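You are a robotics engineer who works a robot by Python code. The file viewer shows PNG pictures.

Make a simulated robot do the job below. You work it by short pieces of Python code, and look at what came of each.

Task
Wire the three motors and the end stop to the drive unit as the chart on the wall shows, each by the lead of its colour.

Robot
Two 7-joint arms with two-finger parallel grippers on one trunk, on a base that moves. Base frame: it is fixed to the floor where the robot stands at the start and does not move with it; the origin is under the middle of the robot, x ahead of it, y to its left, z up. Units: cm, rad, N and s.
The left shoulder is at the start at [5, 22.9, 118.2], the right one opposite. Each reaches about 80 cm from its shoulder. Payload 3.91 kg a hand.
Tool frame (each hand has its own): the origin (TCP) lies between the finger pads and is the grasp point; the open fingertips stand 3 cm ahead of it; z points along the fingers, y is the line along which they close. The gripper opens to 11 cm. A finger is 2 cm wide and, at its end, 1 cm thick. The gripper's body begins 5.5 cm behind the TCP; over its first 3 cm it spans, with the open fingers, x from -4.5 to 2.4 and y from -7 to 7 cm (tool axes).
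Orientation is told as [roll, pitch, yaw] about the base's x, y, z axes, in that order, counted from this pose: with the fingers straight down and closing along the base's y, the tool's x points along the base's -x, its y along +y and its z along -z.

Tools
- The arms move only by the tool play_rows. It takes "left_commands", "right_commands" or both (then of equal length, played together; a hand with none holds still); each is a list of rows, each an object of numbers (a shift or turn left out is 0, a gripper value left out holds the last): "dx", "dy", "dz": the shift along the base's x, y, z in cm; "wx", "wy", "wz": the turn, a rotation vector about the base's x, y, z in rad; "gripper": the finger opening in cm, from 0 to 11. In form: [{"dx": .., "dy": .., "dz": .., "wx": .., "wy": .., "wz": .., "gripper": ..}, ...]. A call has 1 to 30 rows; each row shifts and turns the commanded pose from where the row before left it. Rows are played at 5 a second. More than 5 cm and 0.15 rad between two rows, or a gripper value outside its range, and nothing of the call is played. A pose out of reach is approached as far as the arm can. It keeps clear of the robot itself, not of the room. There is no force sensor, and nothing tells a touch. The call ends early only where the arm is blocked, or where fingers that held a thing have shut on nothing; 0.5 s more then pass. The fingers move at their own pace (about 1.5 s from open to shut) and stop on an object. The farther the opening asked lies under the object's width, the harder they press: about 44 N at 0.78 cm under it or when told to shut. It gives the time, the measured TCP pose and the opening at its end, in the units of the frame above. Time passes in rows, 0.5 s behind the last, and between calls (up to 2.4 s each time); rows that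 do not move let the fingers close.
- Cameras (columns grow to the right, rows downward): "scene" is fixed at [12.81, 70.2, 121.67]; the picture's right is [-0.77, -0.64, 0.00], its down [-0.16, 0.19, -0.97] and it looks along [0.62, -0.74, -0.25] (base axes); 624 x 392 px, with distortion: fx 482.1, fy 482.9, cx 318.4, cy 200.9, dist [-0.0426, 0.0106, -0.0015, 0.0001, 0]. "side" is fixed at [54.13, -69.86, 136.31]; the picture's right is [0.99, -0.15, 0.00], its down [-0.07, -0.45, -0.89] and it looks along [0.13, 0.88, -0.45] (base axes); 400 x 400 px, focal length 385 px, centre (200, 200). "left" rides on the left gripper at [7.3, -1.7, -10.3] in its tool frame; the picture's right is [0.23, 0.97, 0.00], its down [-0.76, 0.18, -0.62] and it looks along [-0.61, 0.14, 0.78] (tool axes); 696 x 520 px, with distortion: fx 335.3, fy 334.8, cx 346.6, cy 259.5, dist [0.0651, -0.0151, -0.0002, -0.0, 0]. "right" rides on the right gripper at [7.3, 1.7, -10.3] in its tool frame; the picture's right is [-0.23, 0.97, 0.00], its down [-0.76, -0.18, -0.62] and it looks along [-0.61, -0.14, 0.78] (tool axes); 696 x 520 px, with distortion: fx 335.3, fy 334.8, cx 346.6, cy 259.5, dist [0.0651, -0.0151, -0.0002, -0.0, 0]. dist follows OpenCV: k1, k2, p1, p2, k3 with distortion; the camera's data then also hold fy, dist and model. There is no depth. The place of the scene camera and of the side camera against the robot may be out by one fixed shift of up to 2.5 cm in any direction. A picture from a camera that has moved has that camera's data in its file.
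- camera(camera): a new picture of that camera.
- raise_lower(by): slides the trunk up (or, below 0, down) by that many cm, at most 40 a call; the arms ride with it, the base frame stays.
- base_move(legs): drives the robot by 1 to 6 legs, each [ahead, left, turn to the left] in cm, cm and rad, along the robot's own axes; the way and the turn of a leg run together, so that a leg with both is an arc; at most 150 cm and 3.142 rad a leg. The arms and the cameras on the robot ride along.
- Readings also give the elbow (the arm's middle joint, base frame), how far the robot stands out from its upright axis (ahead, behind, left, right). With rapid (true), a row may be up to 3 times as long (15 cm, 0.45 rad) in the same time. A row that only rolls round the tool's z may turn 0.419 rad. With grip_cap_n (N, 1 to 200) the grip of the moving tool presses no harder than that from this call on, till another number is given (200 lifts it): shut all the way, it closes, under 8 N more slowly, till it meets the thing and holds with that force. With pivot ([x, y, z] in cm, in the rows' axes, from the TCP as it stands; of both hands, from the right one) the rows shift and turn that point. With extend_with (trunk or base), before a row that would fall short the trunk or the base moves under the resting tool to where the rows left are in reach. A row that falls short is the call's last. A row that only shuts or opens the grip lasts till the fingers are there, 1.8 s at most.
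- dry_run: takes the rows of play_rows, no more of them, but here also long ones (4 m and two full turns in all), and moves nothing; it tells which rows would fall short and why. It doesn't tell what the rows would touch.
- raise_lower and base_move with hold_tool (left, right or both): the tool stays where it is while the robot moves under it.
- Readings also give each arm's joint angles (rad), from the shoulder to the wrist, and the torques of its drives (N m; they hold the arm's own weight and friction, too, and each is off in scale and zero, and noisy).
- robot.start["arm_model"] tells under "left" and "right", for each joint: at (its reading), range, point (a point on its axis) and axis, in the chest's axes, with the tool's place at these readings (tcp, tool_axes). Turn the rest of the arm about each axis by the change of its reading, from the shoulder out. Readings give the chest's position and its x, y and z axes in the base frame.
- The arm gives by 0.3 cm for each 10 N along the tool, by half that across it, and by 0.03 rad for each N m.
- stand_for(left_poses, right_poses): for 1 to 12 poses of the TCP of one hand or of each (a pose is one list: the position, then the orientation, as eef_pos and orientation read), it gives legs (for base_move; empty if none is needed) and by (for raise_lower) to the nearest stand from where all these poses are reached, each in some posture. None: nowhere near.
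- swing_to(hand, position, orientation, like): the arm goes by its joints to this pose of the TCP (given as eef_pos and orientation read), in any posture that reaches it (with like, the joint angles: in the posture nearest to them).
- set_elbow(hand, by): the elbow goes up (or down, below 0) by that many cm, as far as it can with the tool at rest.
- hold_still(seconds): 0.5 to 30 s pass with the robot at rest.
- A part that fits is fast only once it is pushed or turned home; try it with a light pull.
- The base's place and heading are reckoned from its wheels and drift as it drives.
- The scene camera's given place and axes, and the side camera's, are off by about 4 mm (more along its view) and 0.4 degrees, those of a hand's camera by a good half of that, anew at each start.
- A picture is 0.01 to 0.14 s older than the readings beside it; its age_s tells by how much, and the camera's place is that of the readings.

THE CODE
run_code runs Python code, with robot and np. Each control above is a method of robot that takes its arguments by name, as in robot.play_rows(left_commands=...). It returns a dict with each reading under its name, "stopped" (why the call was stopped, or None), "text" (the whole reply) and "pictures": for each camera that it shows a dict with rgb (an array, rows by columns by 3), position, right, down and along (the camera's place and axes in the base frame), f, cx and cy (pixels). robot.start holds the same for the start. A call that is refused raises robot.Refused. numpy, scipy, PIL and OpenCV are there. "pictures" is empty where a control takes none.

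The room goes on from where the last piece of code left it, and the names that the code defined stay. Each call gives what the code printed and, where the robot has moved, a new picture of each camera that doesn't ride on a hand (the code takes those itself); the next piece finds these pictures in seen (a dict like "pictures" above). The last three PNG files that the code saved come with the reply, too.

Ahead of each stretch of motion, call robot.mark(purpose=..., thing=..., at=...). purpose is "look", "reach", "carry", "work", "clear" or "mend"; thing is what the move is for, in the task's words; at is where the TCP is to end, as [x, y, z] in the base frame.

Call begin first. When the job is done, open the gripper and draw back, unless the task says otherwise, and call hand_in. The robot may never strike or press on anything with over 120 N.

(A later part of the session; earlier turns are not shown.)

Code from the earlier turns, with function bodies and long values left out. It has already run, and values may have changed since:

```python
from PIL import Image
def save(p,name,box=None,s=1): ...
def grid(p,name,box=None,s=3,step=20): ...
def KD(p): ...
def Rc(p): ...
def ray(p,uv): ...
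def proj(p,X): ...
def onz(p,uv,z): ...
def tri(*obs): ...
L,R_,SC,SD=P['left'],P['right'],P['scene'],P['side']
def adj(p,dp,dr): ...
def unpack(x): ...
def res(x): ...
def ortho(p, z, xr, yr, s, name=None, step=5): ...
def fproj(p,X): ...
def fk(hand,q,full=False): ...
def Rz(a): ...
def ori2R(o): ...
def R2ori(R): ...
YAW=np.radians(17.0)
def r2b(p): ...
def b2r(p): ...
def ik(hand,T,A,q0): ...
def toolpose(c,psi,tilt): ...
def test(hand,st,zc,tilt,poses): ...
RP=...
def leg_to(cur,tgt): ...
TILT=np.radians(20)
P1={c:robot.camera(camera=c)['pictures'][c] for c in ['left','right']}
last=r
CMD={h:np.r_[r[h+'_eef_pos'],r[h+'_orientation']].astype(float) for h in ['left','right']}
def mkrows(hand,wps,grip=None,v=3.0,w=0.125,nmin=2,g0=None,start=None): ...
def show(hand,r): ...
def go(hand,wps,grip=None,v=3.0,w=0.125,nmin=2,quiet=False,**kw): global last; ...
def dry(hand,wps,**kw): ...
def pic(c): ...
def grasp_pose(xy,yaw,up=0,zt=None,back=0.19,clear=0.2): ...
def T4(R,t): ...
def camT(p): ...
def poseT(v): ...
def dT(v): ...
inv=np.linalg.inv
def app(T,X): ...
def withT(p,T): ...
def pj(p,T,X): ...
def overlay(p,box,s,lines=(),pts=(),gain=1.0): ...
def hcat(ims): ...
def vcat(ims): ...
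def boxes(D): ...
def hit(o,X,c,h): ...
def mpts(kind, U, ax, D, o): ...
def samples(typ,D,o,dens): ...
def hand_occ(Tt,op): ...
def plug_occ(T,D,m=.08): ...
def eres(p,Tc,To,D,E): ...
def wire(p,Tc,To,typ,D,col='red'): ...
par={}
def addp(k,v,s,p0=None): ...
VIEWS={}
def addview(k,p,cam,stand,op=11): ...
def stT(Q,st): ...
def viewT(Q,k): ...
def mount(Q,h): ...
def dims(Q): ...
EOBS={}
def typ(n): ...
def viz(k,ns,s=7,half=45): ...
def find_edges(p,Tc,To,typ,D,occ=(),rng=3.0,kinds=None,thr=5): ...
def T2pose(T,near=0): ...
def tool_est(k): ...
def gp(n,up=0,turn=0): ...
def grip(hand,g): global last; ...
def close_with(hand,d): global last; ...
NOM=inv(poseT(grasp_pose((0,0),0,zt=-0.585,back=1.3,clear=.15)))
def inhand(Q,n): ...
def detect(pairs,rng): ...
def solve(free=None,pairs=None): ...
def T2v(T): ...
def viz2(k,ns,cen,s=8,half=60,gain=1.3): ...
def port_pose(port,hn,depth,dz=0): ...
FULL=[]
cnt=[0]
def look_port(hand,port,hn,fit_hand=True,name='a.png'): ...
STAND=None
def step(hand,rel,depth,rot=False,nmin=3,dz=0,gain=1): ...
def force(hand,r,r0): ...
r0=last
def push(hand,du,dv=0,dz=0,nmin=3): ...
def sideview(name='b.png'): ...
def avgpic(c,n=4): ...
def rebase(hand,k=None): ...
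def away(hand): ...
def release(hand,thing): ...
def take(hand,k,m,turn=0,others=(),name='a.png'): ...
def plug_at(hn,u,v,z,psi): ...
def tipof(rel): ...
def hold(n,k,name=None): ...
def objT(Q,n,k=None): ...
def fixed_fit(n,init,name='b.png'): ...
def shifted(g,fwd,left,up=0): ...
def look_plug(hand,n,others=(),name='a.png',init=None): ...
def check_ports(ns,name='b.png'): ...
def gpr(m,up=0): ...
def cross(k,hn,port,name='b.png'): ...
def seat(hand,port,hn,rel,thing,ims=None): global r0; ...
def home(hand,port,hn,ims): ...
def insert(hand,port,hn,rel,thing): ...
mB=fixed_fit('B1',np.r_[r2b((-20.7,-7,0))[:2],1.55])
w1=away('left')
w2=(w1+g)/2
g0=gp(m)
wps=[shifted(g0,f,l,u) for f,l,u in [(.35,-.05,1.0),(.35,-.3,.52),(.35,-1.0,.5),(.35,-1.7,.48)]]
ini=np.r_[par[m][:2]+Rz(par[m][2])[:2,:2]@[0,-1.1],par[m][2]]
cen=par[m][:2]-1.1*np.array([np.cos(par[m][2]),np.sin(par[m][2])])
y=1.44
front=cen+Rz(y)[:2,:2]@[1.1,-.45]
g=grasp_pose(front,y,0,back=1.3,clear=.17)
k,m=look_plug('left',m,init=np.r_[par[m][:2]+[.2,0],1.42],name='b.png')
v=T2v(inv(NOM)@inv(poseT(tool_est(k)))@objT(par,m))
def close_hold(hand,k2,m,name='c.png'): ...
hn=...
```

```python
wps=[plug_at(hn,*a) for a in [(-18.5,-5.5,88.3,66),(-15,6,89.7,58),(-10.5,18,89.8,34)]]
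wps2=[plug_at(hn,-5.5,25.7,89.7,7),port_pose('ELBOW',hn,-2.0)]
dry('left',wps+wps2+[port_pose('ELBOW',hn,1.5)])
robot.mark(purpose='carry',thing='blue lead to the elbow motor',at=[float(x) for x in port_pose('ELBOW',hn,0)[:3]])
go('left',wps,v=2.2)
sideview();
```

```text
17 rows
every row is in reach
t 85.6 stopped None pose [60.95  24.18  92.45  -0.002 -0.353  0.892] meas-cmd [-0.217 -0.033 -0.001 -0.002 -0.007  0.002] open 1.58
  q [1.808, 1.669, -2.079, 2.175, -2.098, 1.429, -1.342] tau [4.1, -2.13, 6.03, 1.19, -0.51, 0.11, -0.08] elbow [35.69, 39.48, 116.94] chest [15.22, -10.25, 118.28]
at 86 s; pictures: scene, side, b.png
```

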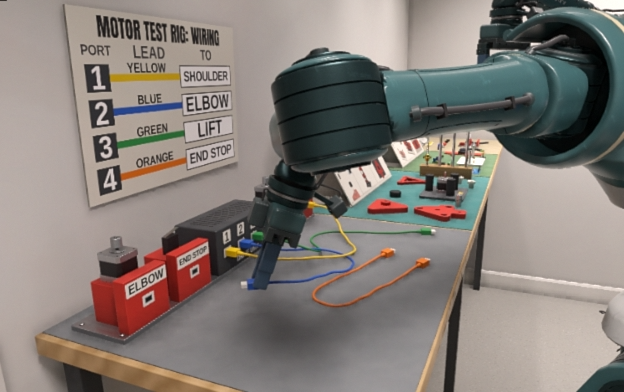

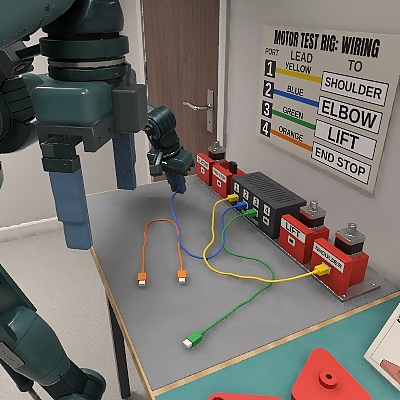

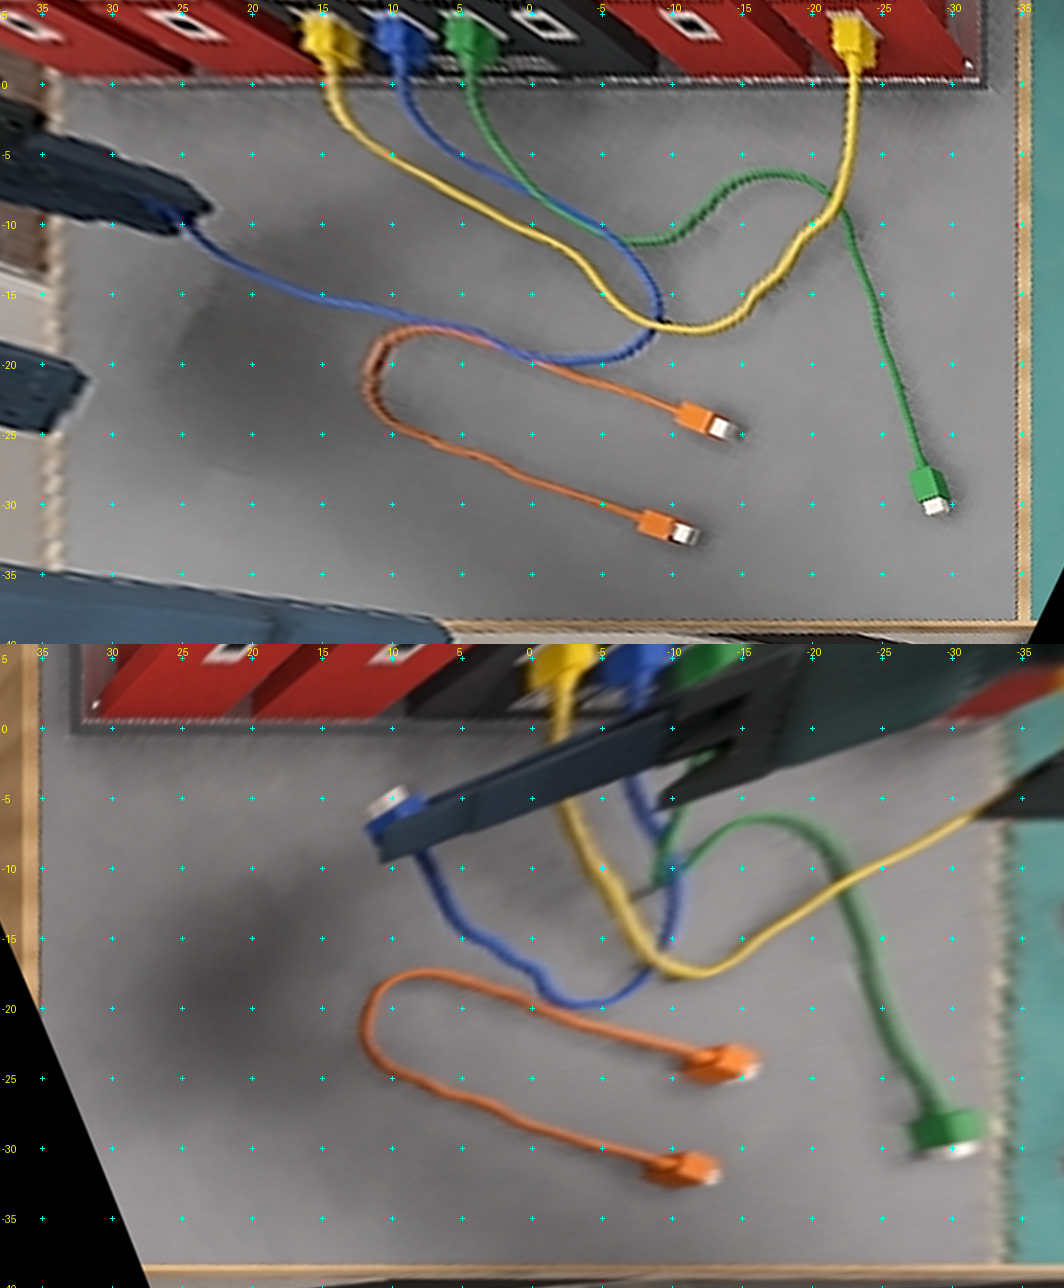

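```python
go('left',wps2,v=2.0)
k,rel=look_port('left','ELBOW',hn); sideview(); cross(k,hn,'ELBOW','c.png')
```

```text
t 87.7 stopped None pose [65.71  36.92  92.28  -0.003 -0.345  0.3  ] meas-cmd [-0.022  0.121  0.065 -0.003  0.001  0.003] open 1.58
  q [1.803, 1.85, -2.0, 1.77, -1.878, 1.093, -2.512] tau [2.28, -2.8, 6.73, 1.18, -0.4, -0.15, -0.12] elbow [30.78, 40.82, 116.05] chest [15.41, -10.19, 118.19]
v43 plug in port frame [-1.844 -0.046 -0.249 -0.003  0.001  0.002] tip [-0.882 -0.045 -0.25 ] 
  in hand [ 0.353  0.019  0.064 -0.    -0.003  0.   ] cam noise [-0.048  0.034  0.11  -0.    -0.    -0.   ] sd [0.025 0.025 0.018]
at 88 s; pictures: scene, side, a.png, b.png, c.png
```

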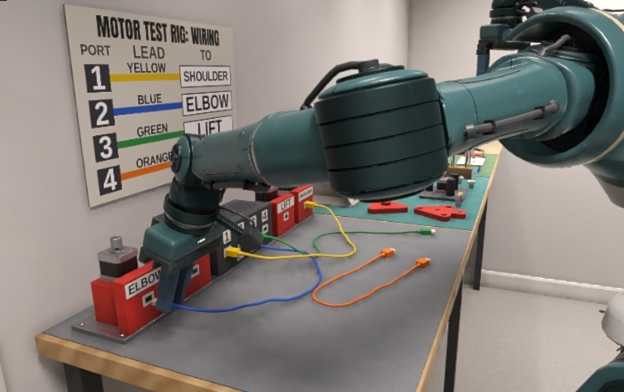

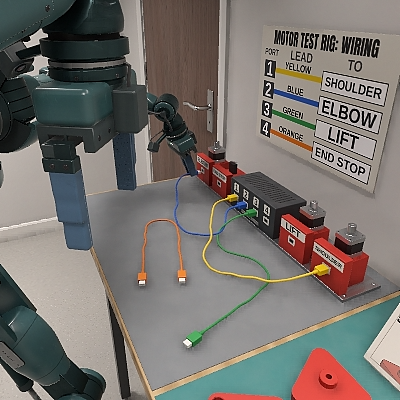

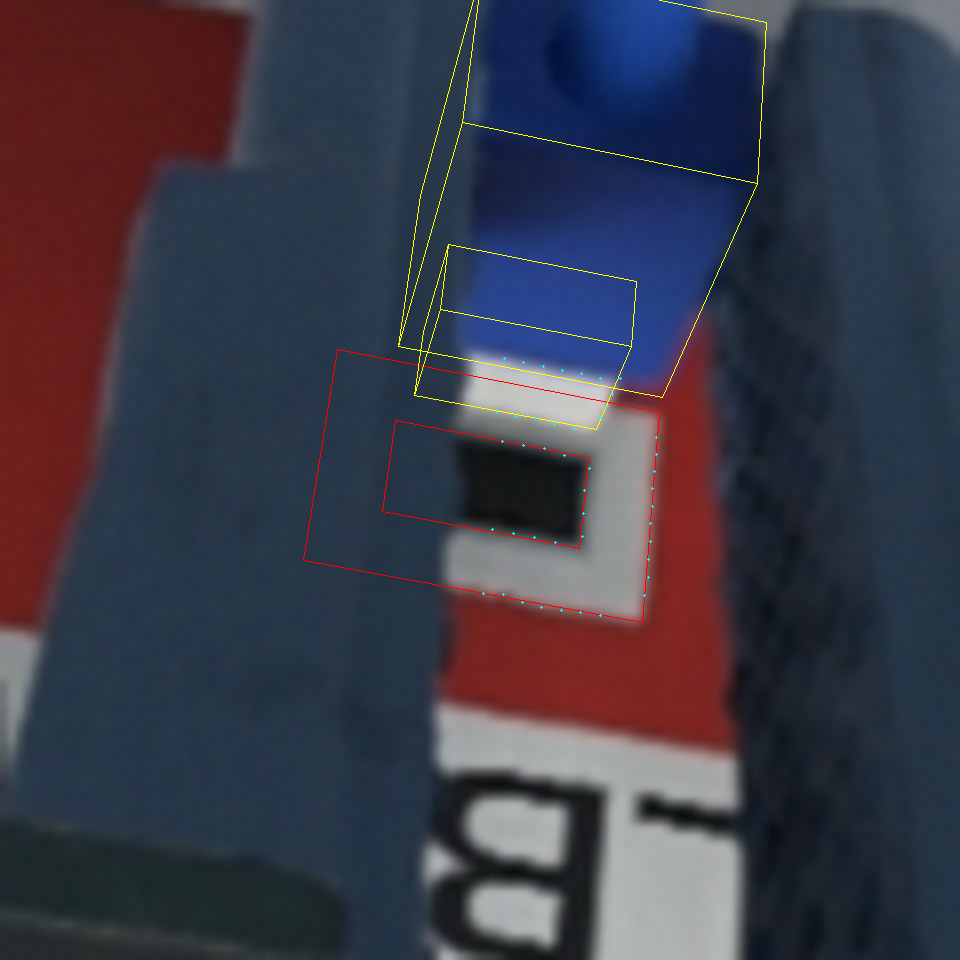

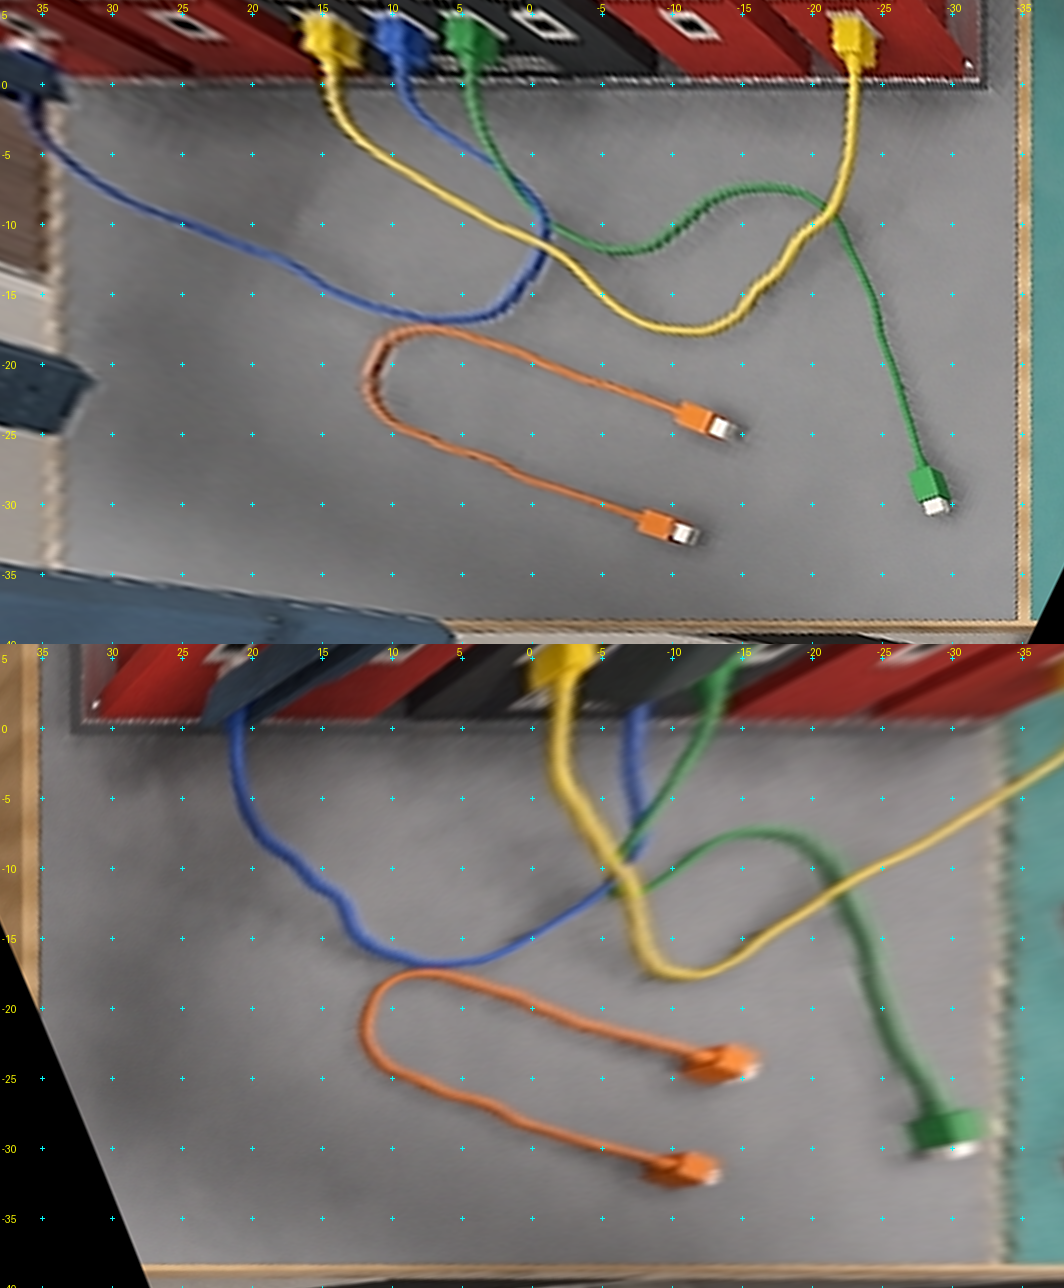

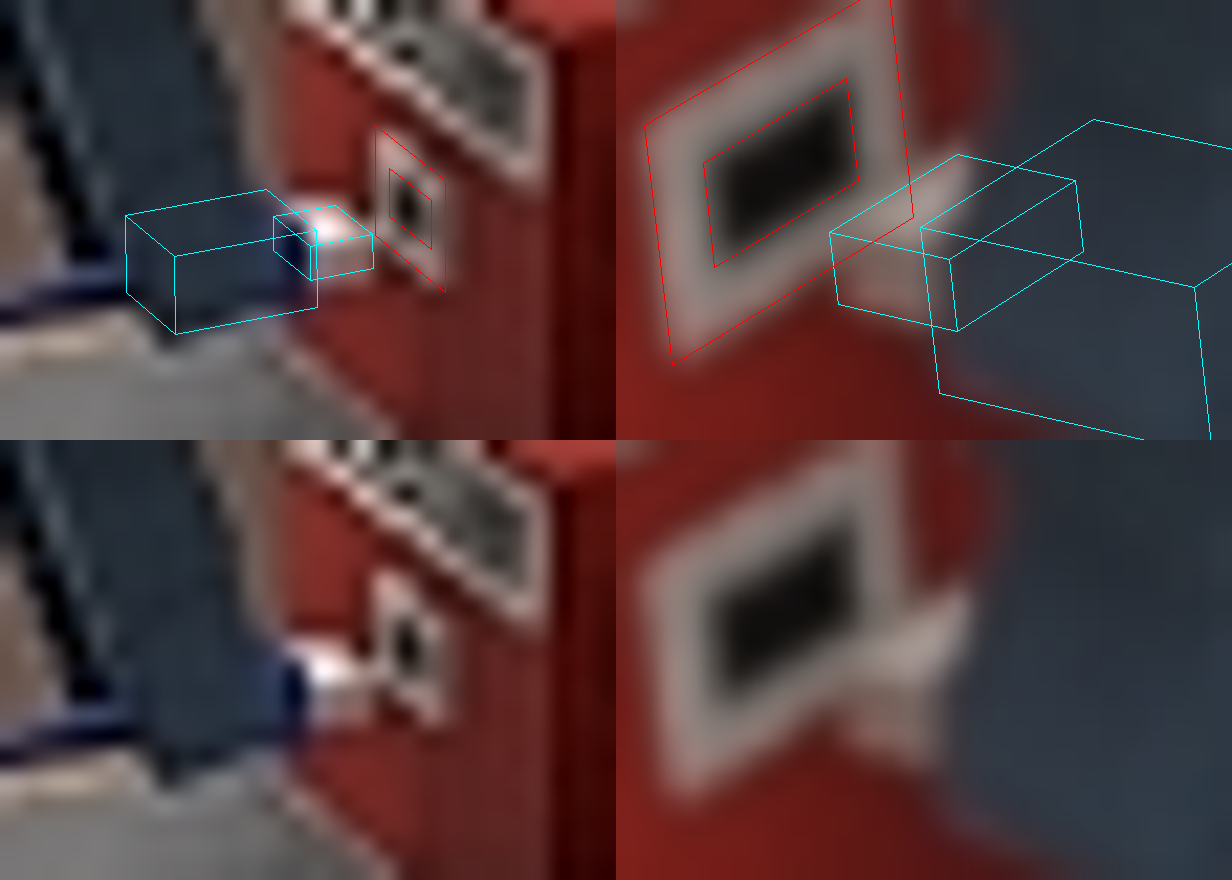

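```python
k,rel=insert('left','ELBOW',hn,rel,'blue lead into the elbow motor')
test('right',(-67,-3,27),118,TILT,RP)
print(last['text'])
```

```text
t 88.6 stopped None pose [66.23  36.91  92.38  -0.003 -0.345  0.3  ] meas-cmd [-0.011 -0.082 -0.035 -0.003  0.001  0.003] open 1.58
  q [1.803, 1.836, -1.995, 1.752, -1.866, 1.094, -2.52] tau [3.09, -2.16, 6.7, 0.42, -0.26, -0.17, -0.22] elbow [30.98, 40.61, 115.99] chest [15.41, -10.19, 118.19]
v44 plug in port frame [-1.393 -0.091 -0.047 -0.003  0.001  0.002] tip [-0.431 -0.089 -0.047] 
  in hand [ 0.339  0.005  0.075  0.    -0.004  0.   ] cam noise [-0.035  0.021  0.114 -0.    -0.    -0.001] sd [0.025 0.024 0.02 ]
t 89.5 stopped None pose [66.76  37.38  92.46   0.    -0.333  0.304] meas-cmd [-0.41   0.03   0.007  0.     0.013  0.007] open 1.58
  q [1.801, 1.812, -1.993, 1.714, -1.843, 1.1, -2.536] tau [4.82, -4.98, 9.16, -0.62, -1.25, -1.83, -0.25] elbow [31.67, 40.87, 115.99] chest [15.21, -10.14, 118.29]
force [10.32  -0.968 -1.04 ]
v45 plug in port frame [-0.868  0.136  0.002 -0.003  0.012  0.007] tip [ 0.094  0.143 -0.01 ] 
  in hand [ 0.339  0.005  0.075  0.    -0.004  0.   ] cam noise [ 0.034  0.009 -0.043  0.    -0.     0.001] sd [0.025 0.024 0.022]
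Traceback (most recent call last):
  File "code46", line 2, in <module>
    k,rel=insert('left','ELBOW',hn,rel,'blue lead into the elbow motor')
          ~~~~~~^^^^^^^^^^^^^^^^^^^^^^^^^^^^^^^^^^^^^^^^^^^^^^^^^^^^^^^^
  File "code40", line 26, in insert
    return seat(hand,port,hn,rel,thing,[viz2(k,[port,hn],port,5,50)])
  File "code40", line 10, in seat
    if rel[0,3]<-.76: hcat(ims).save('a.png'); raise RuntimeError('did not enter')
                                               ^^^^^^^^^^^^^^^^^^^^^^^^^^^^^^^^^^^
RuntimeError: did not enter
at 90 s; pictures: scene, side, a.png
```

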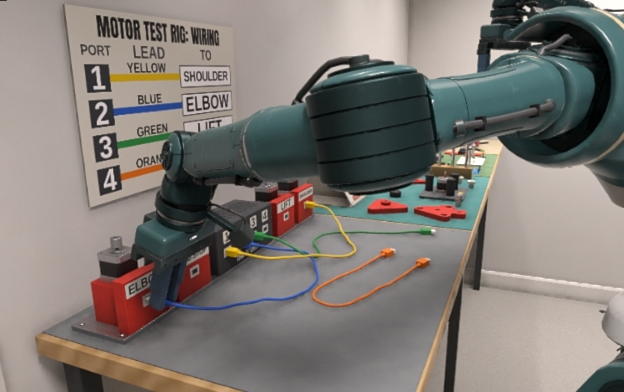

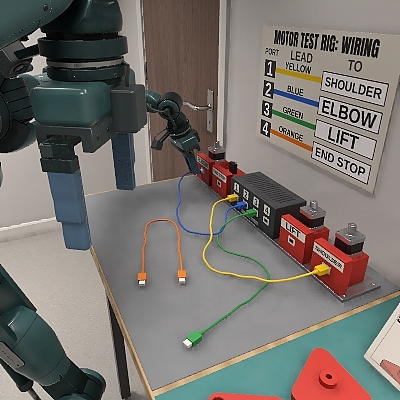

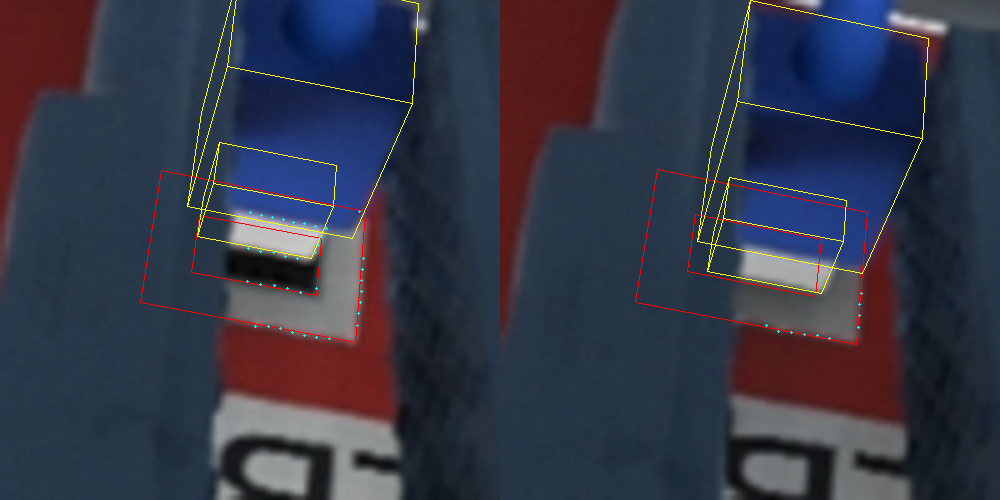

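```python
robot.mark(purpose='mend',thing='blue lead into the elbow motor',at=[float(x) for x in port_pose('ELBOW',hn,-.9)[:3]])
push('left',-.4,-.12,nmin=2); print(force('left',last,r0))
k,rel=look_port('left','ELBOW',hn,False); EOBS.pop((k,hn),None);
```

```text
t 90.1 stopped None pose [66.72  37.35  92.43  -0.001 -0.342  0.303] meas-cmd [-0.103  0.232 -0.023 -0.001  0.004  0.006] open 1.58
  q [1.798, 1.82, -1.991, 1.728, -1.855, 1.094, -2.527] tau [3.19, -3.15, 6.81, 0.48, -0.33, -0.79, -0.19] elbow [31.8, 40.35, 116.27] chest [15.52, -10.1, 118.25]
[ 3.588 -1.385 -2.467]
v46 plug in port frame [-0.896  0.136  0.016 -0.     0.003  0.007] tip [0.065 0.143 0.013] 
  in hand [ 0.339  0.005  0.075  0.    -0.004  0.   ] cam noise [ 0.013  0.034  0.061 -0.     0.     0.   ] sd [0.025 0.024 0.023]
at 90 s; pictures: scene, side, a.png
```

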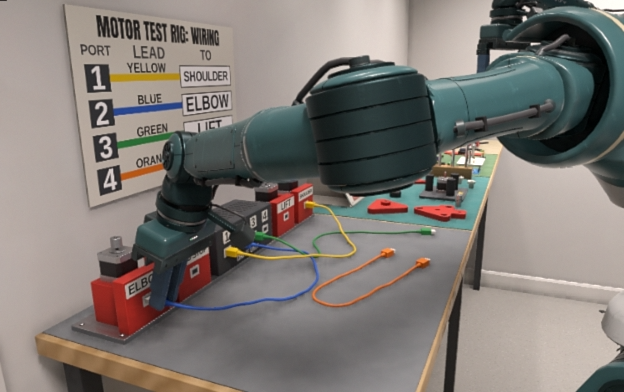

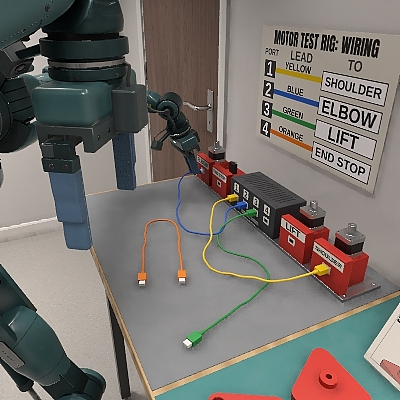

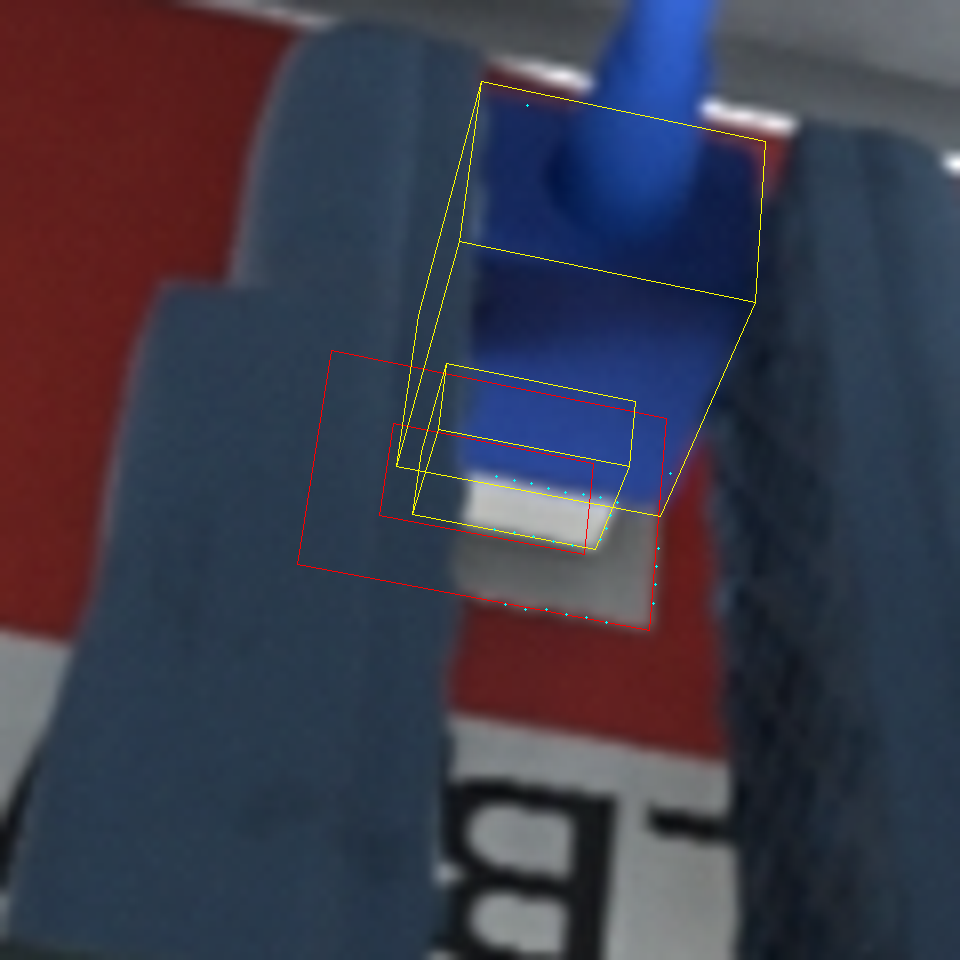

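```python
push('left',-.22,0,nmin=2); print(force('left',last,r0))
k,rel=look_port('left','ELBOW',hn,False); EOBS.pop((k,hn),None);
t=tipof(rel)
if max(abs(t[1]),abs(t[2]))<.07:
    rel2=rel.copy(); rel2[1:3,3]*=.5
    k,rel=seat('left','ELBOW',hn,rel2,'blue lead into the elbow motor',[viz2(k,['ELBOW',hn],'ELBOW',5,50)])
```

```text
t 91.0 stopped None pose [66.47  37.18  92.45  -0.005 -0.347  0.301] meas-cmd [-0.142  0.126 -0.003 -0.005 -0.001  0.004] open 1.58
  q [1.794, 1.827, -1.99, 1.738, -1.861, 1.089, -2.525] tau [2.41, -3.43, 6.8, 0.5, -0.22, -0.08, -0.12] elbow [31.3, 40.76, 115.89] chest [15.53, -10.11, 118.26]
[ 0.496 -0.781 -0.819]
v47 plug in port frame [-1.078  0.044  0.036 -0.004 -0.001  0.002] tip [-0.116  0.046  0.037] 
  in hand [ 0.339  0.005  0.075  0.    -0.004  0.   ] cam noise [-0.061 -0.059  0.055  0.001 -0.001 -0.   ] sd [0.026 0.024 0.023]
t 91.8 stopped None pose [66.98  37.23  92.41  -0.004 -0.34   0.301] meas-cmd [-0.286 -0.004 -0.028 -0.004  0.006  0.004] open 1.58
  q [1.792, 1.808, -1.99, 1.714, -1.845, 1.089, -2.534] tau [3.38, -4.09, 7.17, -0.71, -0.68, -0.86, -0.18] elbow [32.01, 40.68, 116.75] chest [15.47, -10.14, 118.26]
force [ 5.992  0.328 -2.665]
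v48 plug in port frame [-0.735  0.031  0.027 -0.003  0.008  0.003] tip [0.227 0.034 0.02 ] 
  in hand [ 0.339  0.005  0.075  0.    -0.004  0.   ] cam noise [-0.098 -0.091  0.027  0.001 -0.001 -0.001] sd [0.028 0.024 0.031]
t 92.9 stopped None pose [67.76  37.55  92.47  -0.002 -0.325  0.3  ] meas-cmd [-0.75  -0.063  0.032 -0.002  0.021  0.003] open 1.58
  q [1.787, 1.775, -1.991, 1.669, -1.815, 1.093, -2.555] tau [6.31, -5.37, 10.06, -1.62, -1.81, -2.86, -0.08] elbow [32.84, 40.37, 116.5] chest [15.25, -10.37, 118.24]
force [15.896  0.231 -1.369]
v49 plug in port frame [-0.087  0.071  0.07  -0.002  0.021  0.003] tip [0.874 0.073 0.05 ] 
  in hand [ 0.339  0.005  0.075  0.    -0.004  0.   ] cam noise [ 0.03   0.016  0.013 -0.     0.    -0.   ] sd [0.033 0.023 0.041]
t 93.9 stopped None pose [67.39  37.46  92.49  -0.003 -0.35   0.299] meas-cmd [ 0.083  0.214  0.052 -0.003 -0.004  0.002] open 1.58
  q [1.78, 1.799, -1.983, 1.702, -1.845, 1.075, -2.532] tau [2.41, -1.81, 6.2, 1.81, 0.3, 0.6, -0.05] elbow [32.37, 40.55, 116.44] chest [15.51, -10.18, 118.28]
pull force [-6.617 -0.083  3.351]
v50 plug in port frame [-0.018  0.041  0.003 -0.004 -0.004  0.002] tip [0.943 0.043 0.006] 
  in hand [ 0.339  0.005  0.075  0.    -0.004  0.   ] cam noise [-0.065  0.037 -0.121  0.    -0.002  0.001] sd [0.032 0.023 0.041]
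DEPTH pressed -0.087 pulled -0.018
at 94 s; pictures: scene, side, a.png
```

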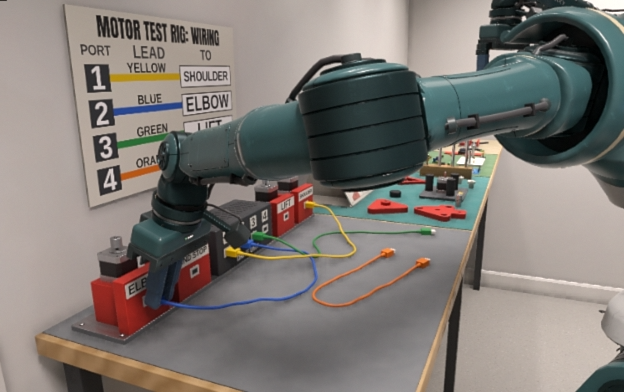

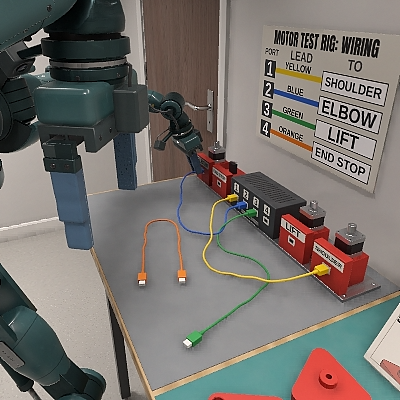

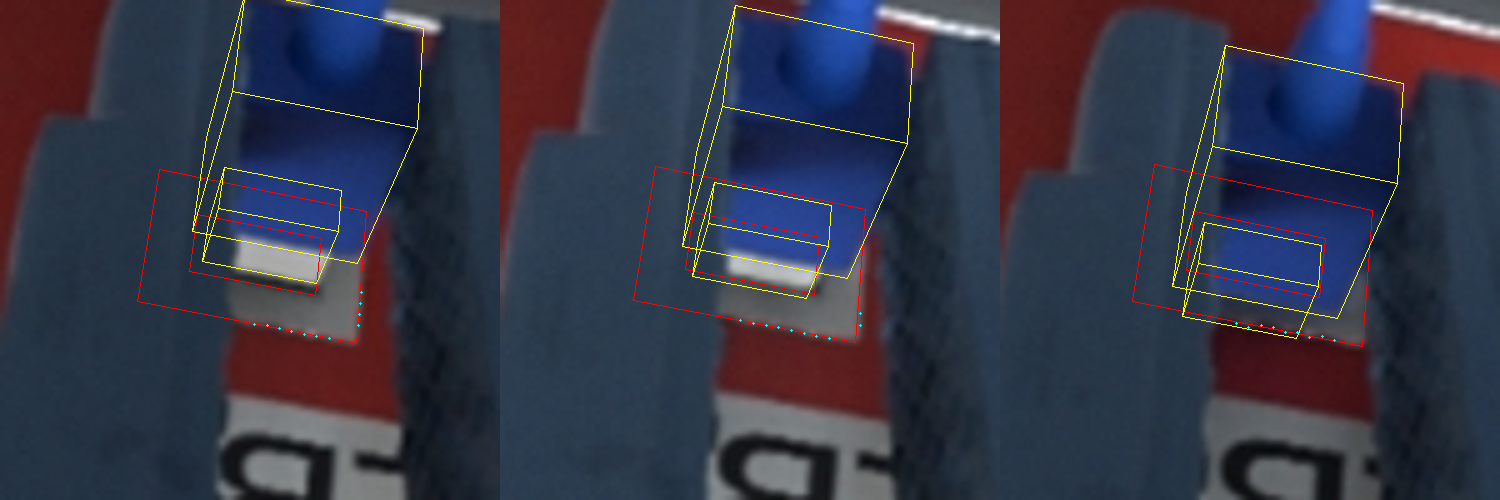

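```python
q0=withT(SD,viewT(par,'0side')); l0=withT(L,viewT(par,'0left')); rr0=withT(R_,viewT(par,'0right')); s0=withT(SC,viewT(par,'0scene'))
print('side leg foot',b2r(onz(q0,(122,398.5),0)),b2r(onz(q0,(130,395),0)))
print('left cam feet',b2r(onz(l0,(397,29),0)),b2r(onz(l0,(408,28),0)),b2r(onz(l0,(62,49),0)))
print('right cam feet',b2r(onz(rr0,(212,156),0)),b2r(onz(rr0,(221,162),0)))
hcat([Image.fromarray(VIEWS[kk]['p']['rgb']).rotate(180) for kk in ['v7','v8']]).save('a.png')
for st in [(-67,4,20),(-69,3,28),(-70,5,30)]:
    print(st); test('right',st,118,TILT,RP)
print(last['stands out'],last['robot x, y, heading'])
```

```text
side leg foot [-33.004  29.736   0.   ] [-29.812  29.851   0.   ]
left cam feet [-33.028  29.858   0.   ] [-33.032  33.36    0.   ] [-33.079 -79.258   0.   ]
right cam feet [-33.317 -80.006   0.   ] [-29.806 -78.716   0.   ]
(-67, 4, 20)
G2 [ 1.82  1.6  -2.22  2.   -1.61  1.53  0.41] err 0.00 margin 0.35 j3 elbow [-43. -45. 117.]
LIFT [ 1.8   1.05 -2.15  1.53 -1.73  0.97 -2.23] err 0.00 margin 0.42 j3 elbow [-30. -35. 121.]
O2 [ 1.69  0.95 -2.12  2.01 -1.65  1.48  0.14] err 0.00 margin 0.45 j3 elbow [-28. -32. 119.]
STOP [ 1.58  0.15 -1.93  0.89 -1.67  1.15 -1.97] err 0.00 margin 0.55 j2 elbow [-24.  -8. 118.]
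O1 [ 1.66  0.88 -2.12  2.22 -1.68  1.47  0.43] err 0.00 margin 0.29 j4 elbow [-27. -30. 119.]
P4 [ 1.76  0.82 -2.11  1.49 -1.73  1.   -2.04] err 0.00 margin 0.45 j3 elbow [-26. -28. 121.]
(-69, 3, 28)
G2 [ 1.87  1.81 -2.22  2.02 -1.66  1.61  0.38] err 0.00 margin 0.35 j3 elbow [-44. -44. 115.]
LIFT [ 1.84  1.24 -2.17  1.56 -1.76  0.99 -2.24] err 0.00 margin 0.40 j3 elbow [-30. -35. 120.]
O2 [ 1.71  1.13 -2.15  2.04 -1.68  1.49  0.14] err 0.00 margin 0.42 j3 elbow [-28. -32. 119.]
STOP [ 1.6   0.33 -1.95  0.98 -1.67  1.14 -1.93] err 0.00 margin 0.61 j3 elbow [-23.  -8. 118.]
O1 [ 1.66  1.06 -2.14  2.26 -1.7   1.48  0.43] err 0.00 margin 0.26 j4 elbow [-27. -30. 118.]
P4 [ 1.79  1.   -2.14  1.53 -1.76  1.02 -2.03] err 0.00 margin 0.43 j3 elbow [-26. -29. 121.]
(-70, 5, 30)
G2 [ 1.82  1.89 -2.15  1.97 -1.68  1.62  0.29] err 0.00 margin 0.38 j6 elbow [-46. -42. 115.]
LIFT [ 1.81  1.33 -2.12  1.54 -1.76  1.01 -2.32] err 0.00 margin 0.45 j3 elbow [-32. -34. 119.]
O2 [ 1.69  1.26 -2.12  2.05 -1.72  1.52  0.07] err 0.00 margin 0.44 j3 elbow [-30. -32. 118.]
STOP [ 1.61  0.45 -1.94  1.06 -1.7   1.14 -1.93] err 0.00 margin 0.62 j3 elbow [-23.  -8. 118.]
O1 [ 1.63  1.21 -2.11  2.28 -1.75  1.52  0.36] err 0.00 margin 0.23 j4 elbow [-29. -31. 118.]
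P4 [ 1.76  1.11 -2.09  1.53 -1.78  1.03 -2.1 ] err 0.00 margin 0.48 j3 elbow [-27. -28. 120.]
[44.2, 29.5, 66.4, 45.6] [15.41, -10.2, -0.319]
at 94 s; pictures: a.png
```

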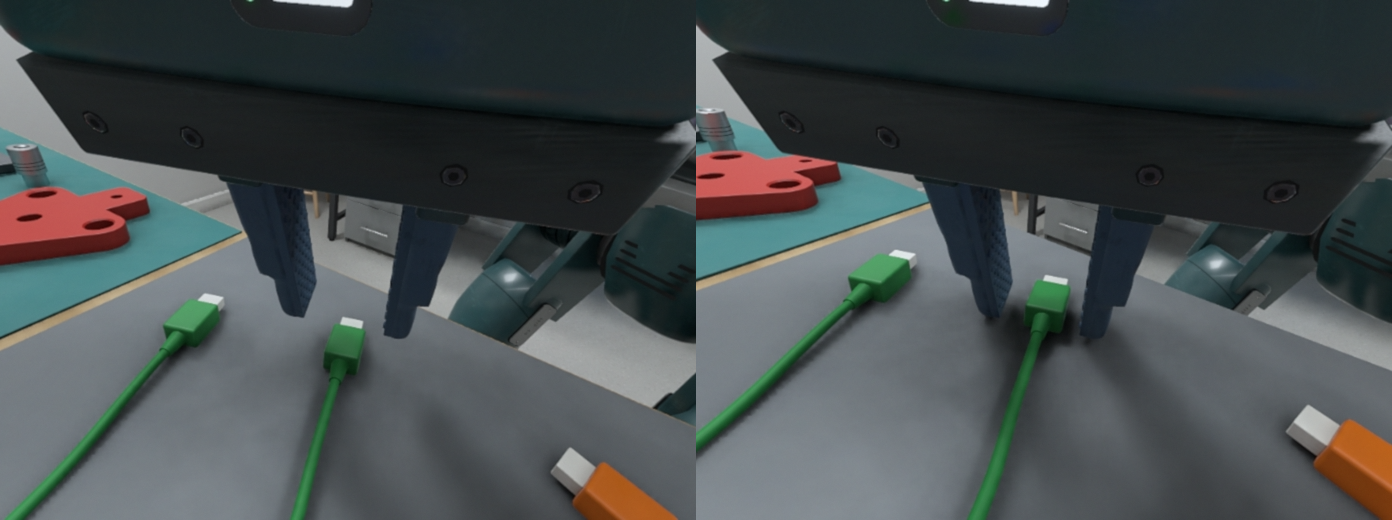

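```python
FULL.append('ELBOW')
release('left','blue lead')
bx,by,bh=last['robot x, y, heading']
park=np.r_[np.array([bx,by,0])+Rz(bh)@[32,36,110],0,-.1,bh+.45]
w1=away('left'); w1[:3]+=Rz(YAW)@[-.8,0,.5]
dry('left',[w1,park])
robot.mark(purpose='clear',thing='blue lead',at=[float(x) for x in park[:3]])
go('left',[w1,park],v=3)
th=YAW+np.radians(27)
e=np.array([bx,by,0])+Rz(th)@[39.6,-12.9,119.3]
robot.mark(purpose='reach',thing='green lead',at=[float(x) for x in e])
last=robot.base_move(legs=[[0,0,float(th-bh)]]); print(last['text'])
for h in CMD: CMD[h]=np.r_[last[h+'_eef_pos'],last[h+'_orientation']].astype(float)
P2={c:pic(c) for c in ['left','right']}
Image.fromarray(np.hstack([P2['left']['rgb'],P2['right']['rgb']])).save('a.png')
check_ports(['ELBOW','P1','P2','P3'],'c.png'); sideview();
```

```text
t 94.8 stopped None pose [67.14  37.36  92.5   -0.004 -0.351  0.302] meas-cmd [-0.167  0.114  0.062 -0.004 -0.005  0.005] open 3.37
  q [1.78, 1.806, -1.979, 1.714, -1.85, 1.079, -2.529] tau [3.38, -3.17, 6.5, 0.66, -0.25, -0.21, -0.19] elbow [31.56, 40.56, 116.5] chest [15.3, -10.28, 118.26]
12 rows
every row is in reach
t 97.6 stopped None pose [ 56.91   14.12  110.12    0.003  -0.104   0.135] meas-cmd [-0.097  0.099  0.12   0.003 -0.004  0.002] open 3.37
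  q [1.871, 1.515, -1.454, 2.243, -1.391, 1.848, -1.943] tau [5.15, -2.21, 5.27, -1.26, -0.15, -0.06, -0.19] elbow [40.16, 38.09, 119.18] chest [15.34, -10.31, 117.92]
time: 100.6
left_eef_pos: [11.48, 37.77, 110.27]
left_orientation: [-0.001, -0.106, 1.256]
left_opening: 3.37
left_joint angles: [1.871, 1.52, -1.452, 2.244, -1.389, 1.847, -1.944]
left_joint torques: [5.02, -2.65, 5.11, -1.15, -0.13, 0.09, -0.09]
left_elbow: [-17.74, 33.29, 119.04]
right_eef_pos: [52.18, 9.24, 119.3]
right_orientation: [-0.001, 0.0, 0.803]
right_opening: 10.99
right_joint angles: [1.922, 0.614, -1.344, 1.787, -1.176, 1.913, -1.866]
right_joint torques: [10.15, -0.79, 6.95, -1.08, -0.04, -0.14, 0.0]
right_elbow: [64.33, -16.36, 127.39]
trunk travel left (down, up): [-40.0, 10.3]
robot x, y, heading: [15.43, -10.51, 0.801]
stands out: [44.1, 29.5, 60.0, 45.6]
chest position: [15.29, -10.28, 117.92]
chest axes: [[0.6954, 0.7186, 0.0001], [-0.7186, 0.6954, -0.0002], [-0.0002, 0.0001, 1.0]]
at 101 s; pictures: scene, side, a.png, c.png, b.png
```

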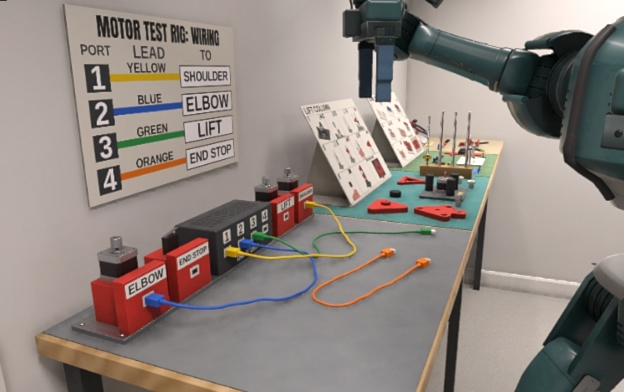

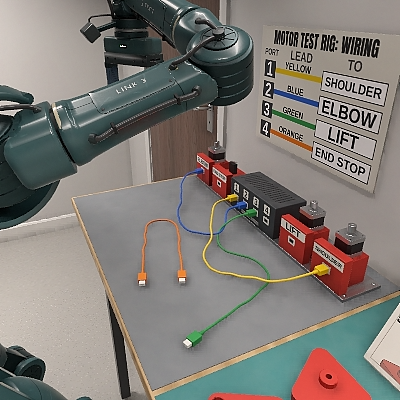

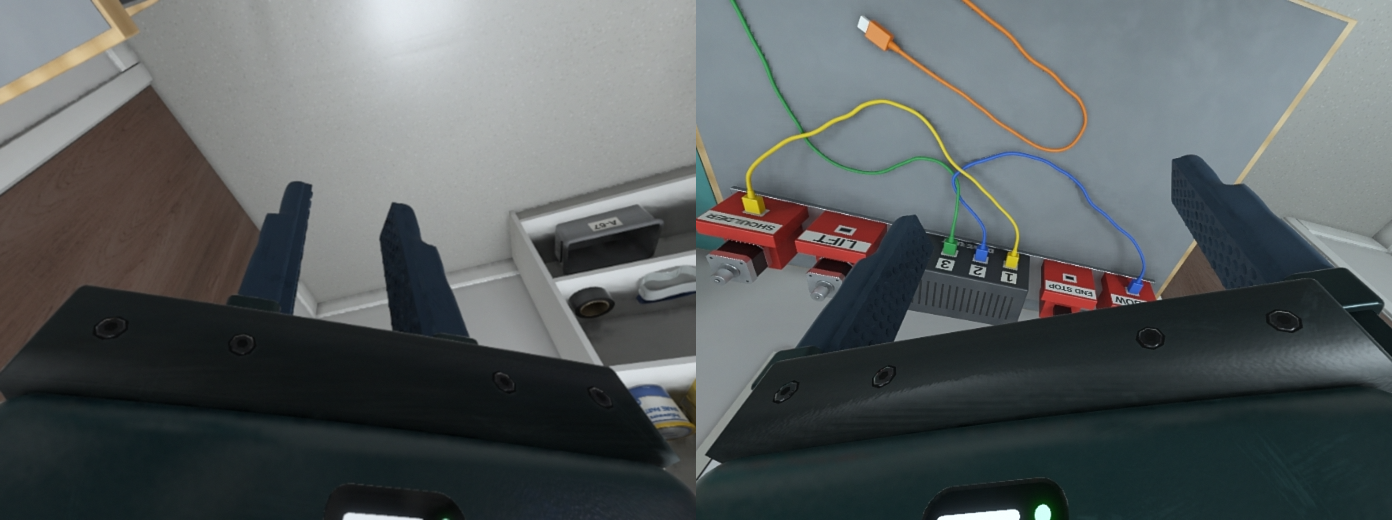

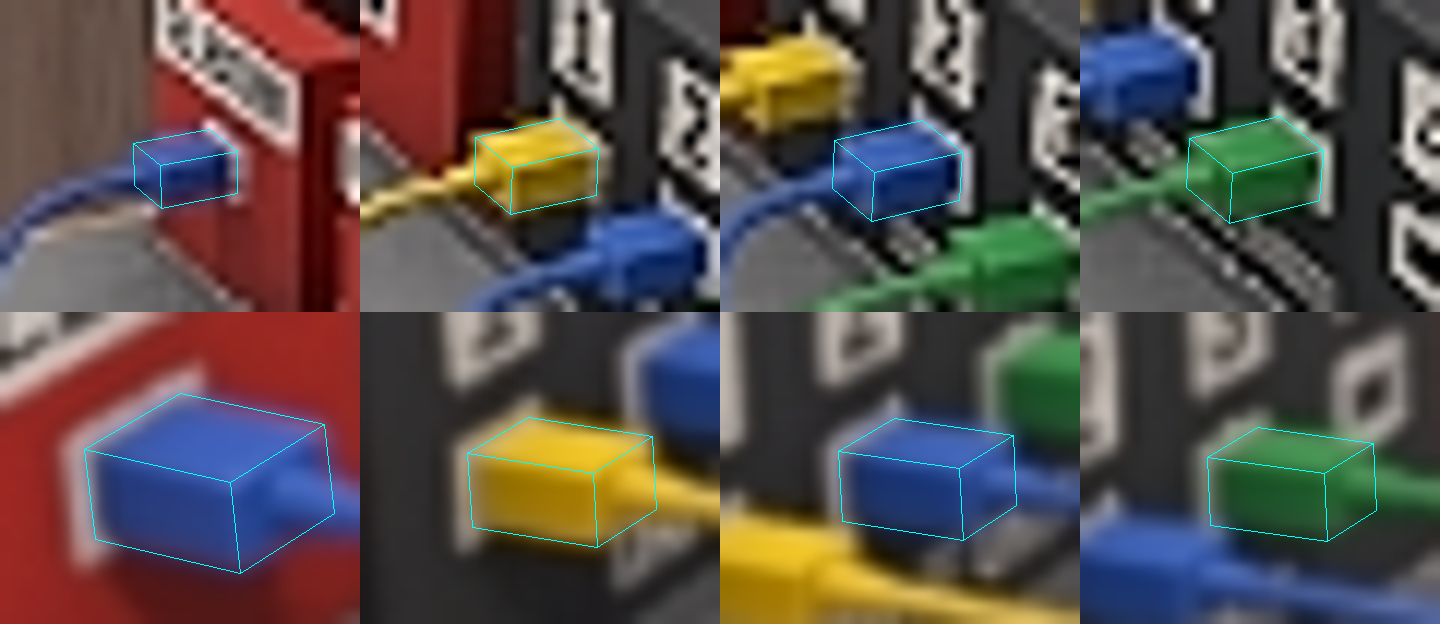

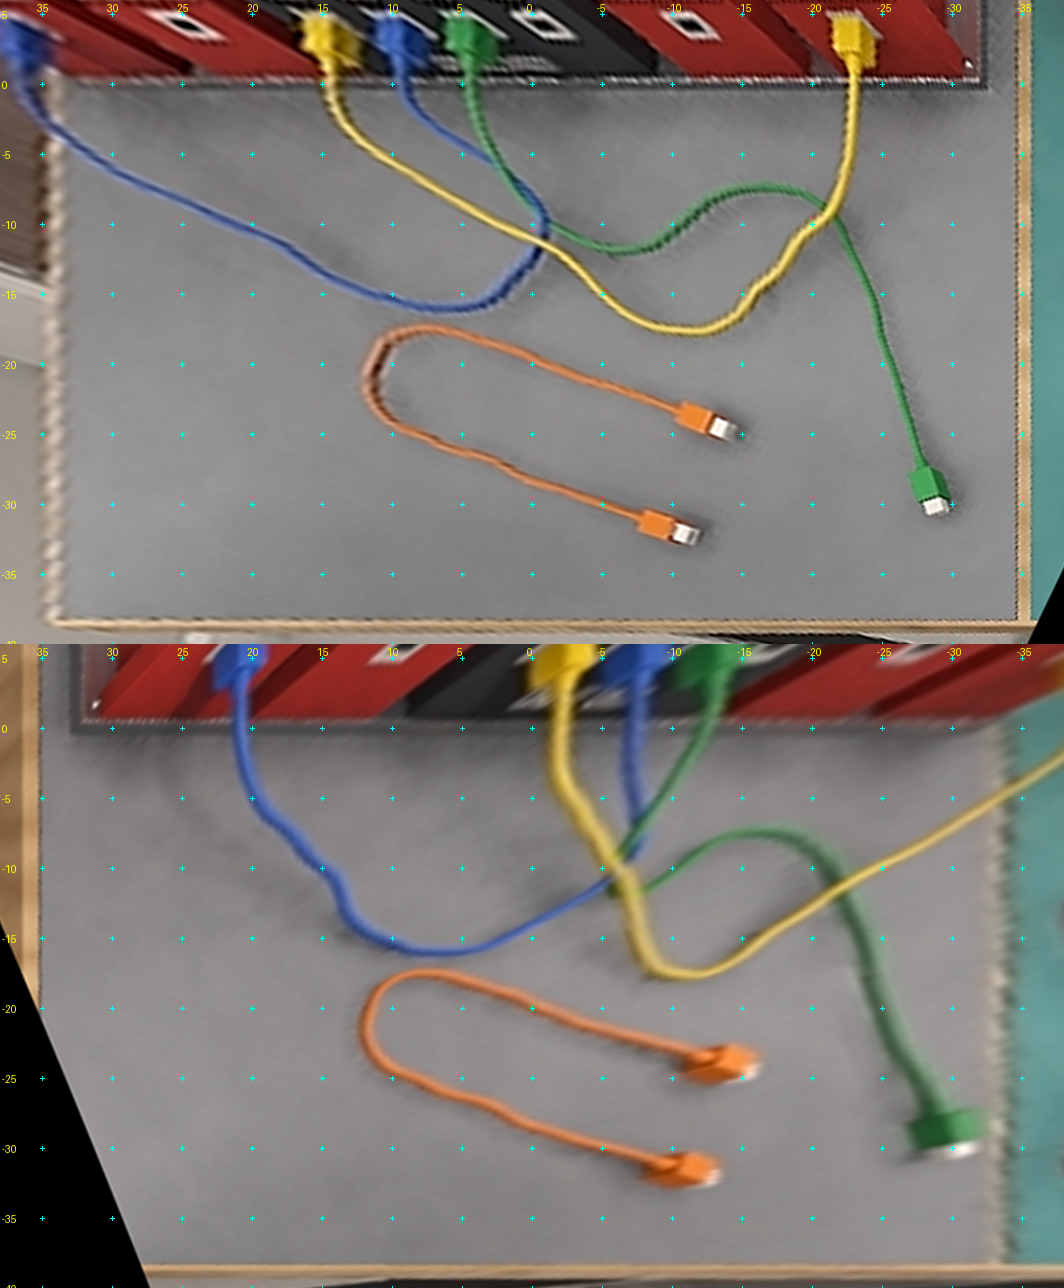

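```python
pr=dict(P2['right']); pr['rgb']=(255*(pr['rgb']/255.)**.65).astype(np.uint8)
grid(pr,'a.png',(195,200,255,270),12,5); grid(pr,'b.png',(455,145,515,215),12,5)
pr=dict(P1['right']); pr['rgb']=(255*(pr['rgb']/255.)**.65).astype(np.uint8); grid(pr,'c.png',(195,200,255,270),12,5)
```

```text
at 101 s; pictures: a.png, b.png, c.png
```

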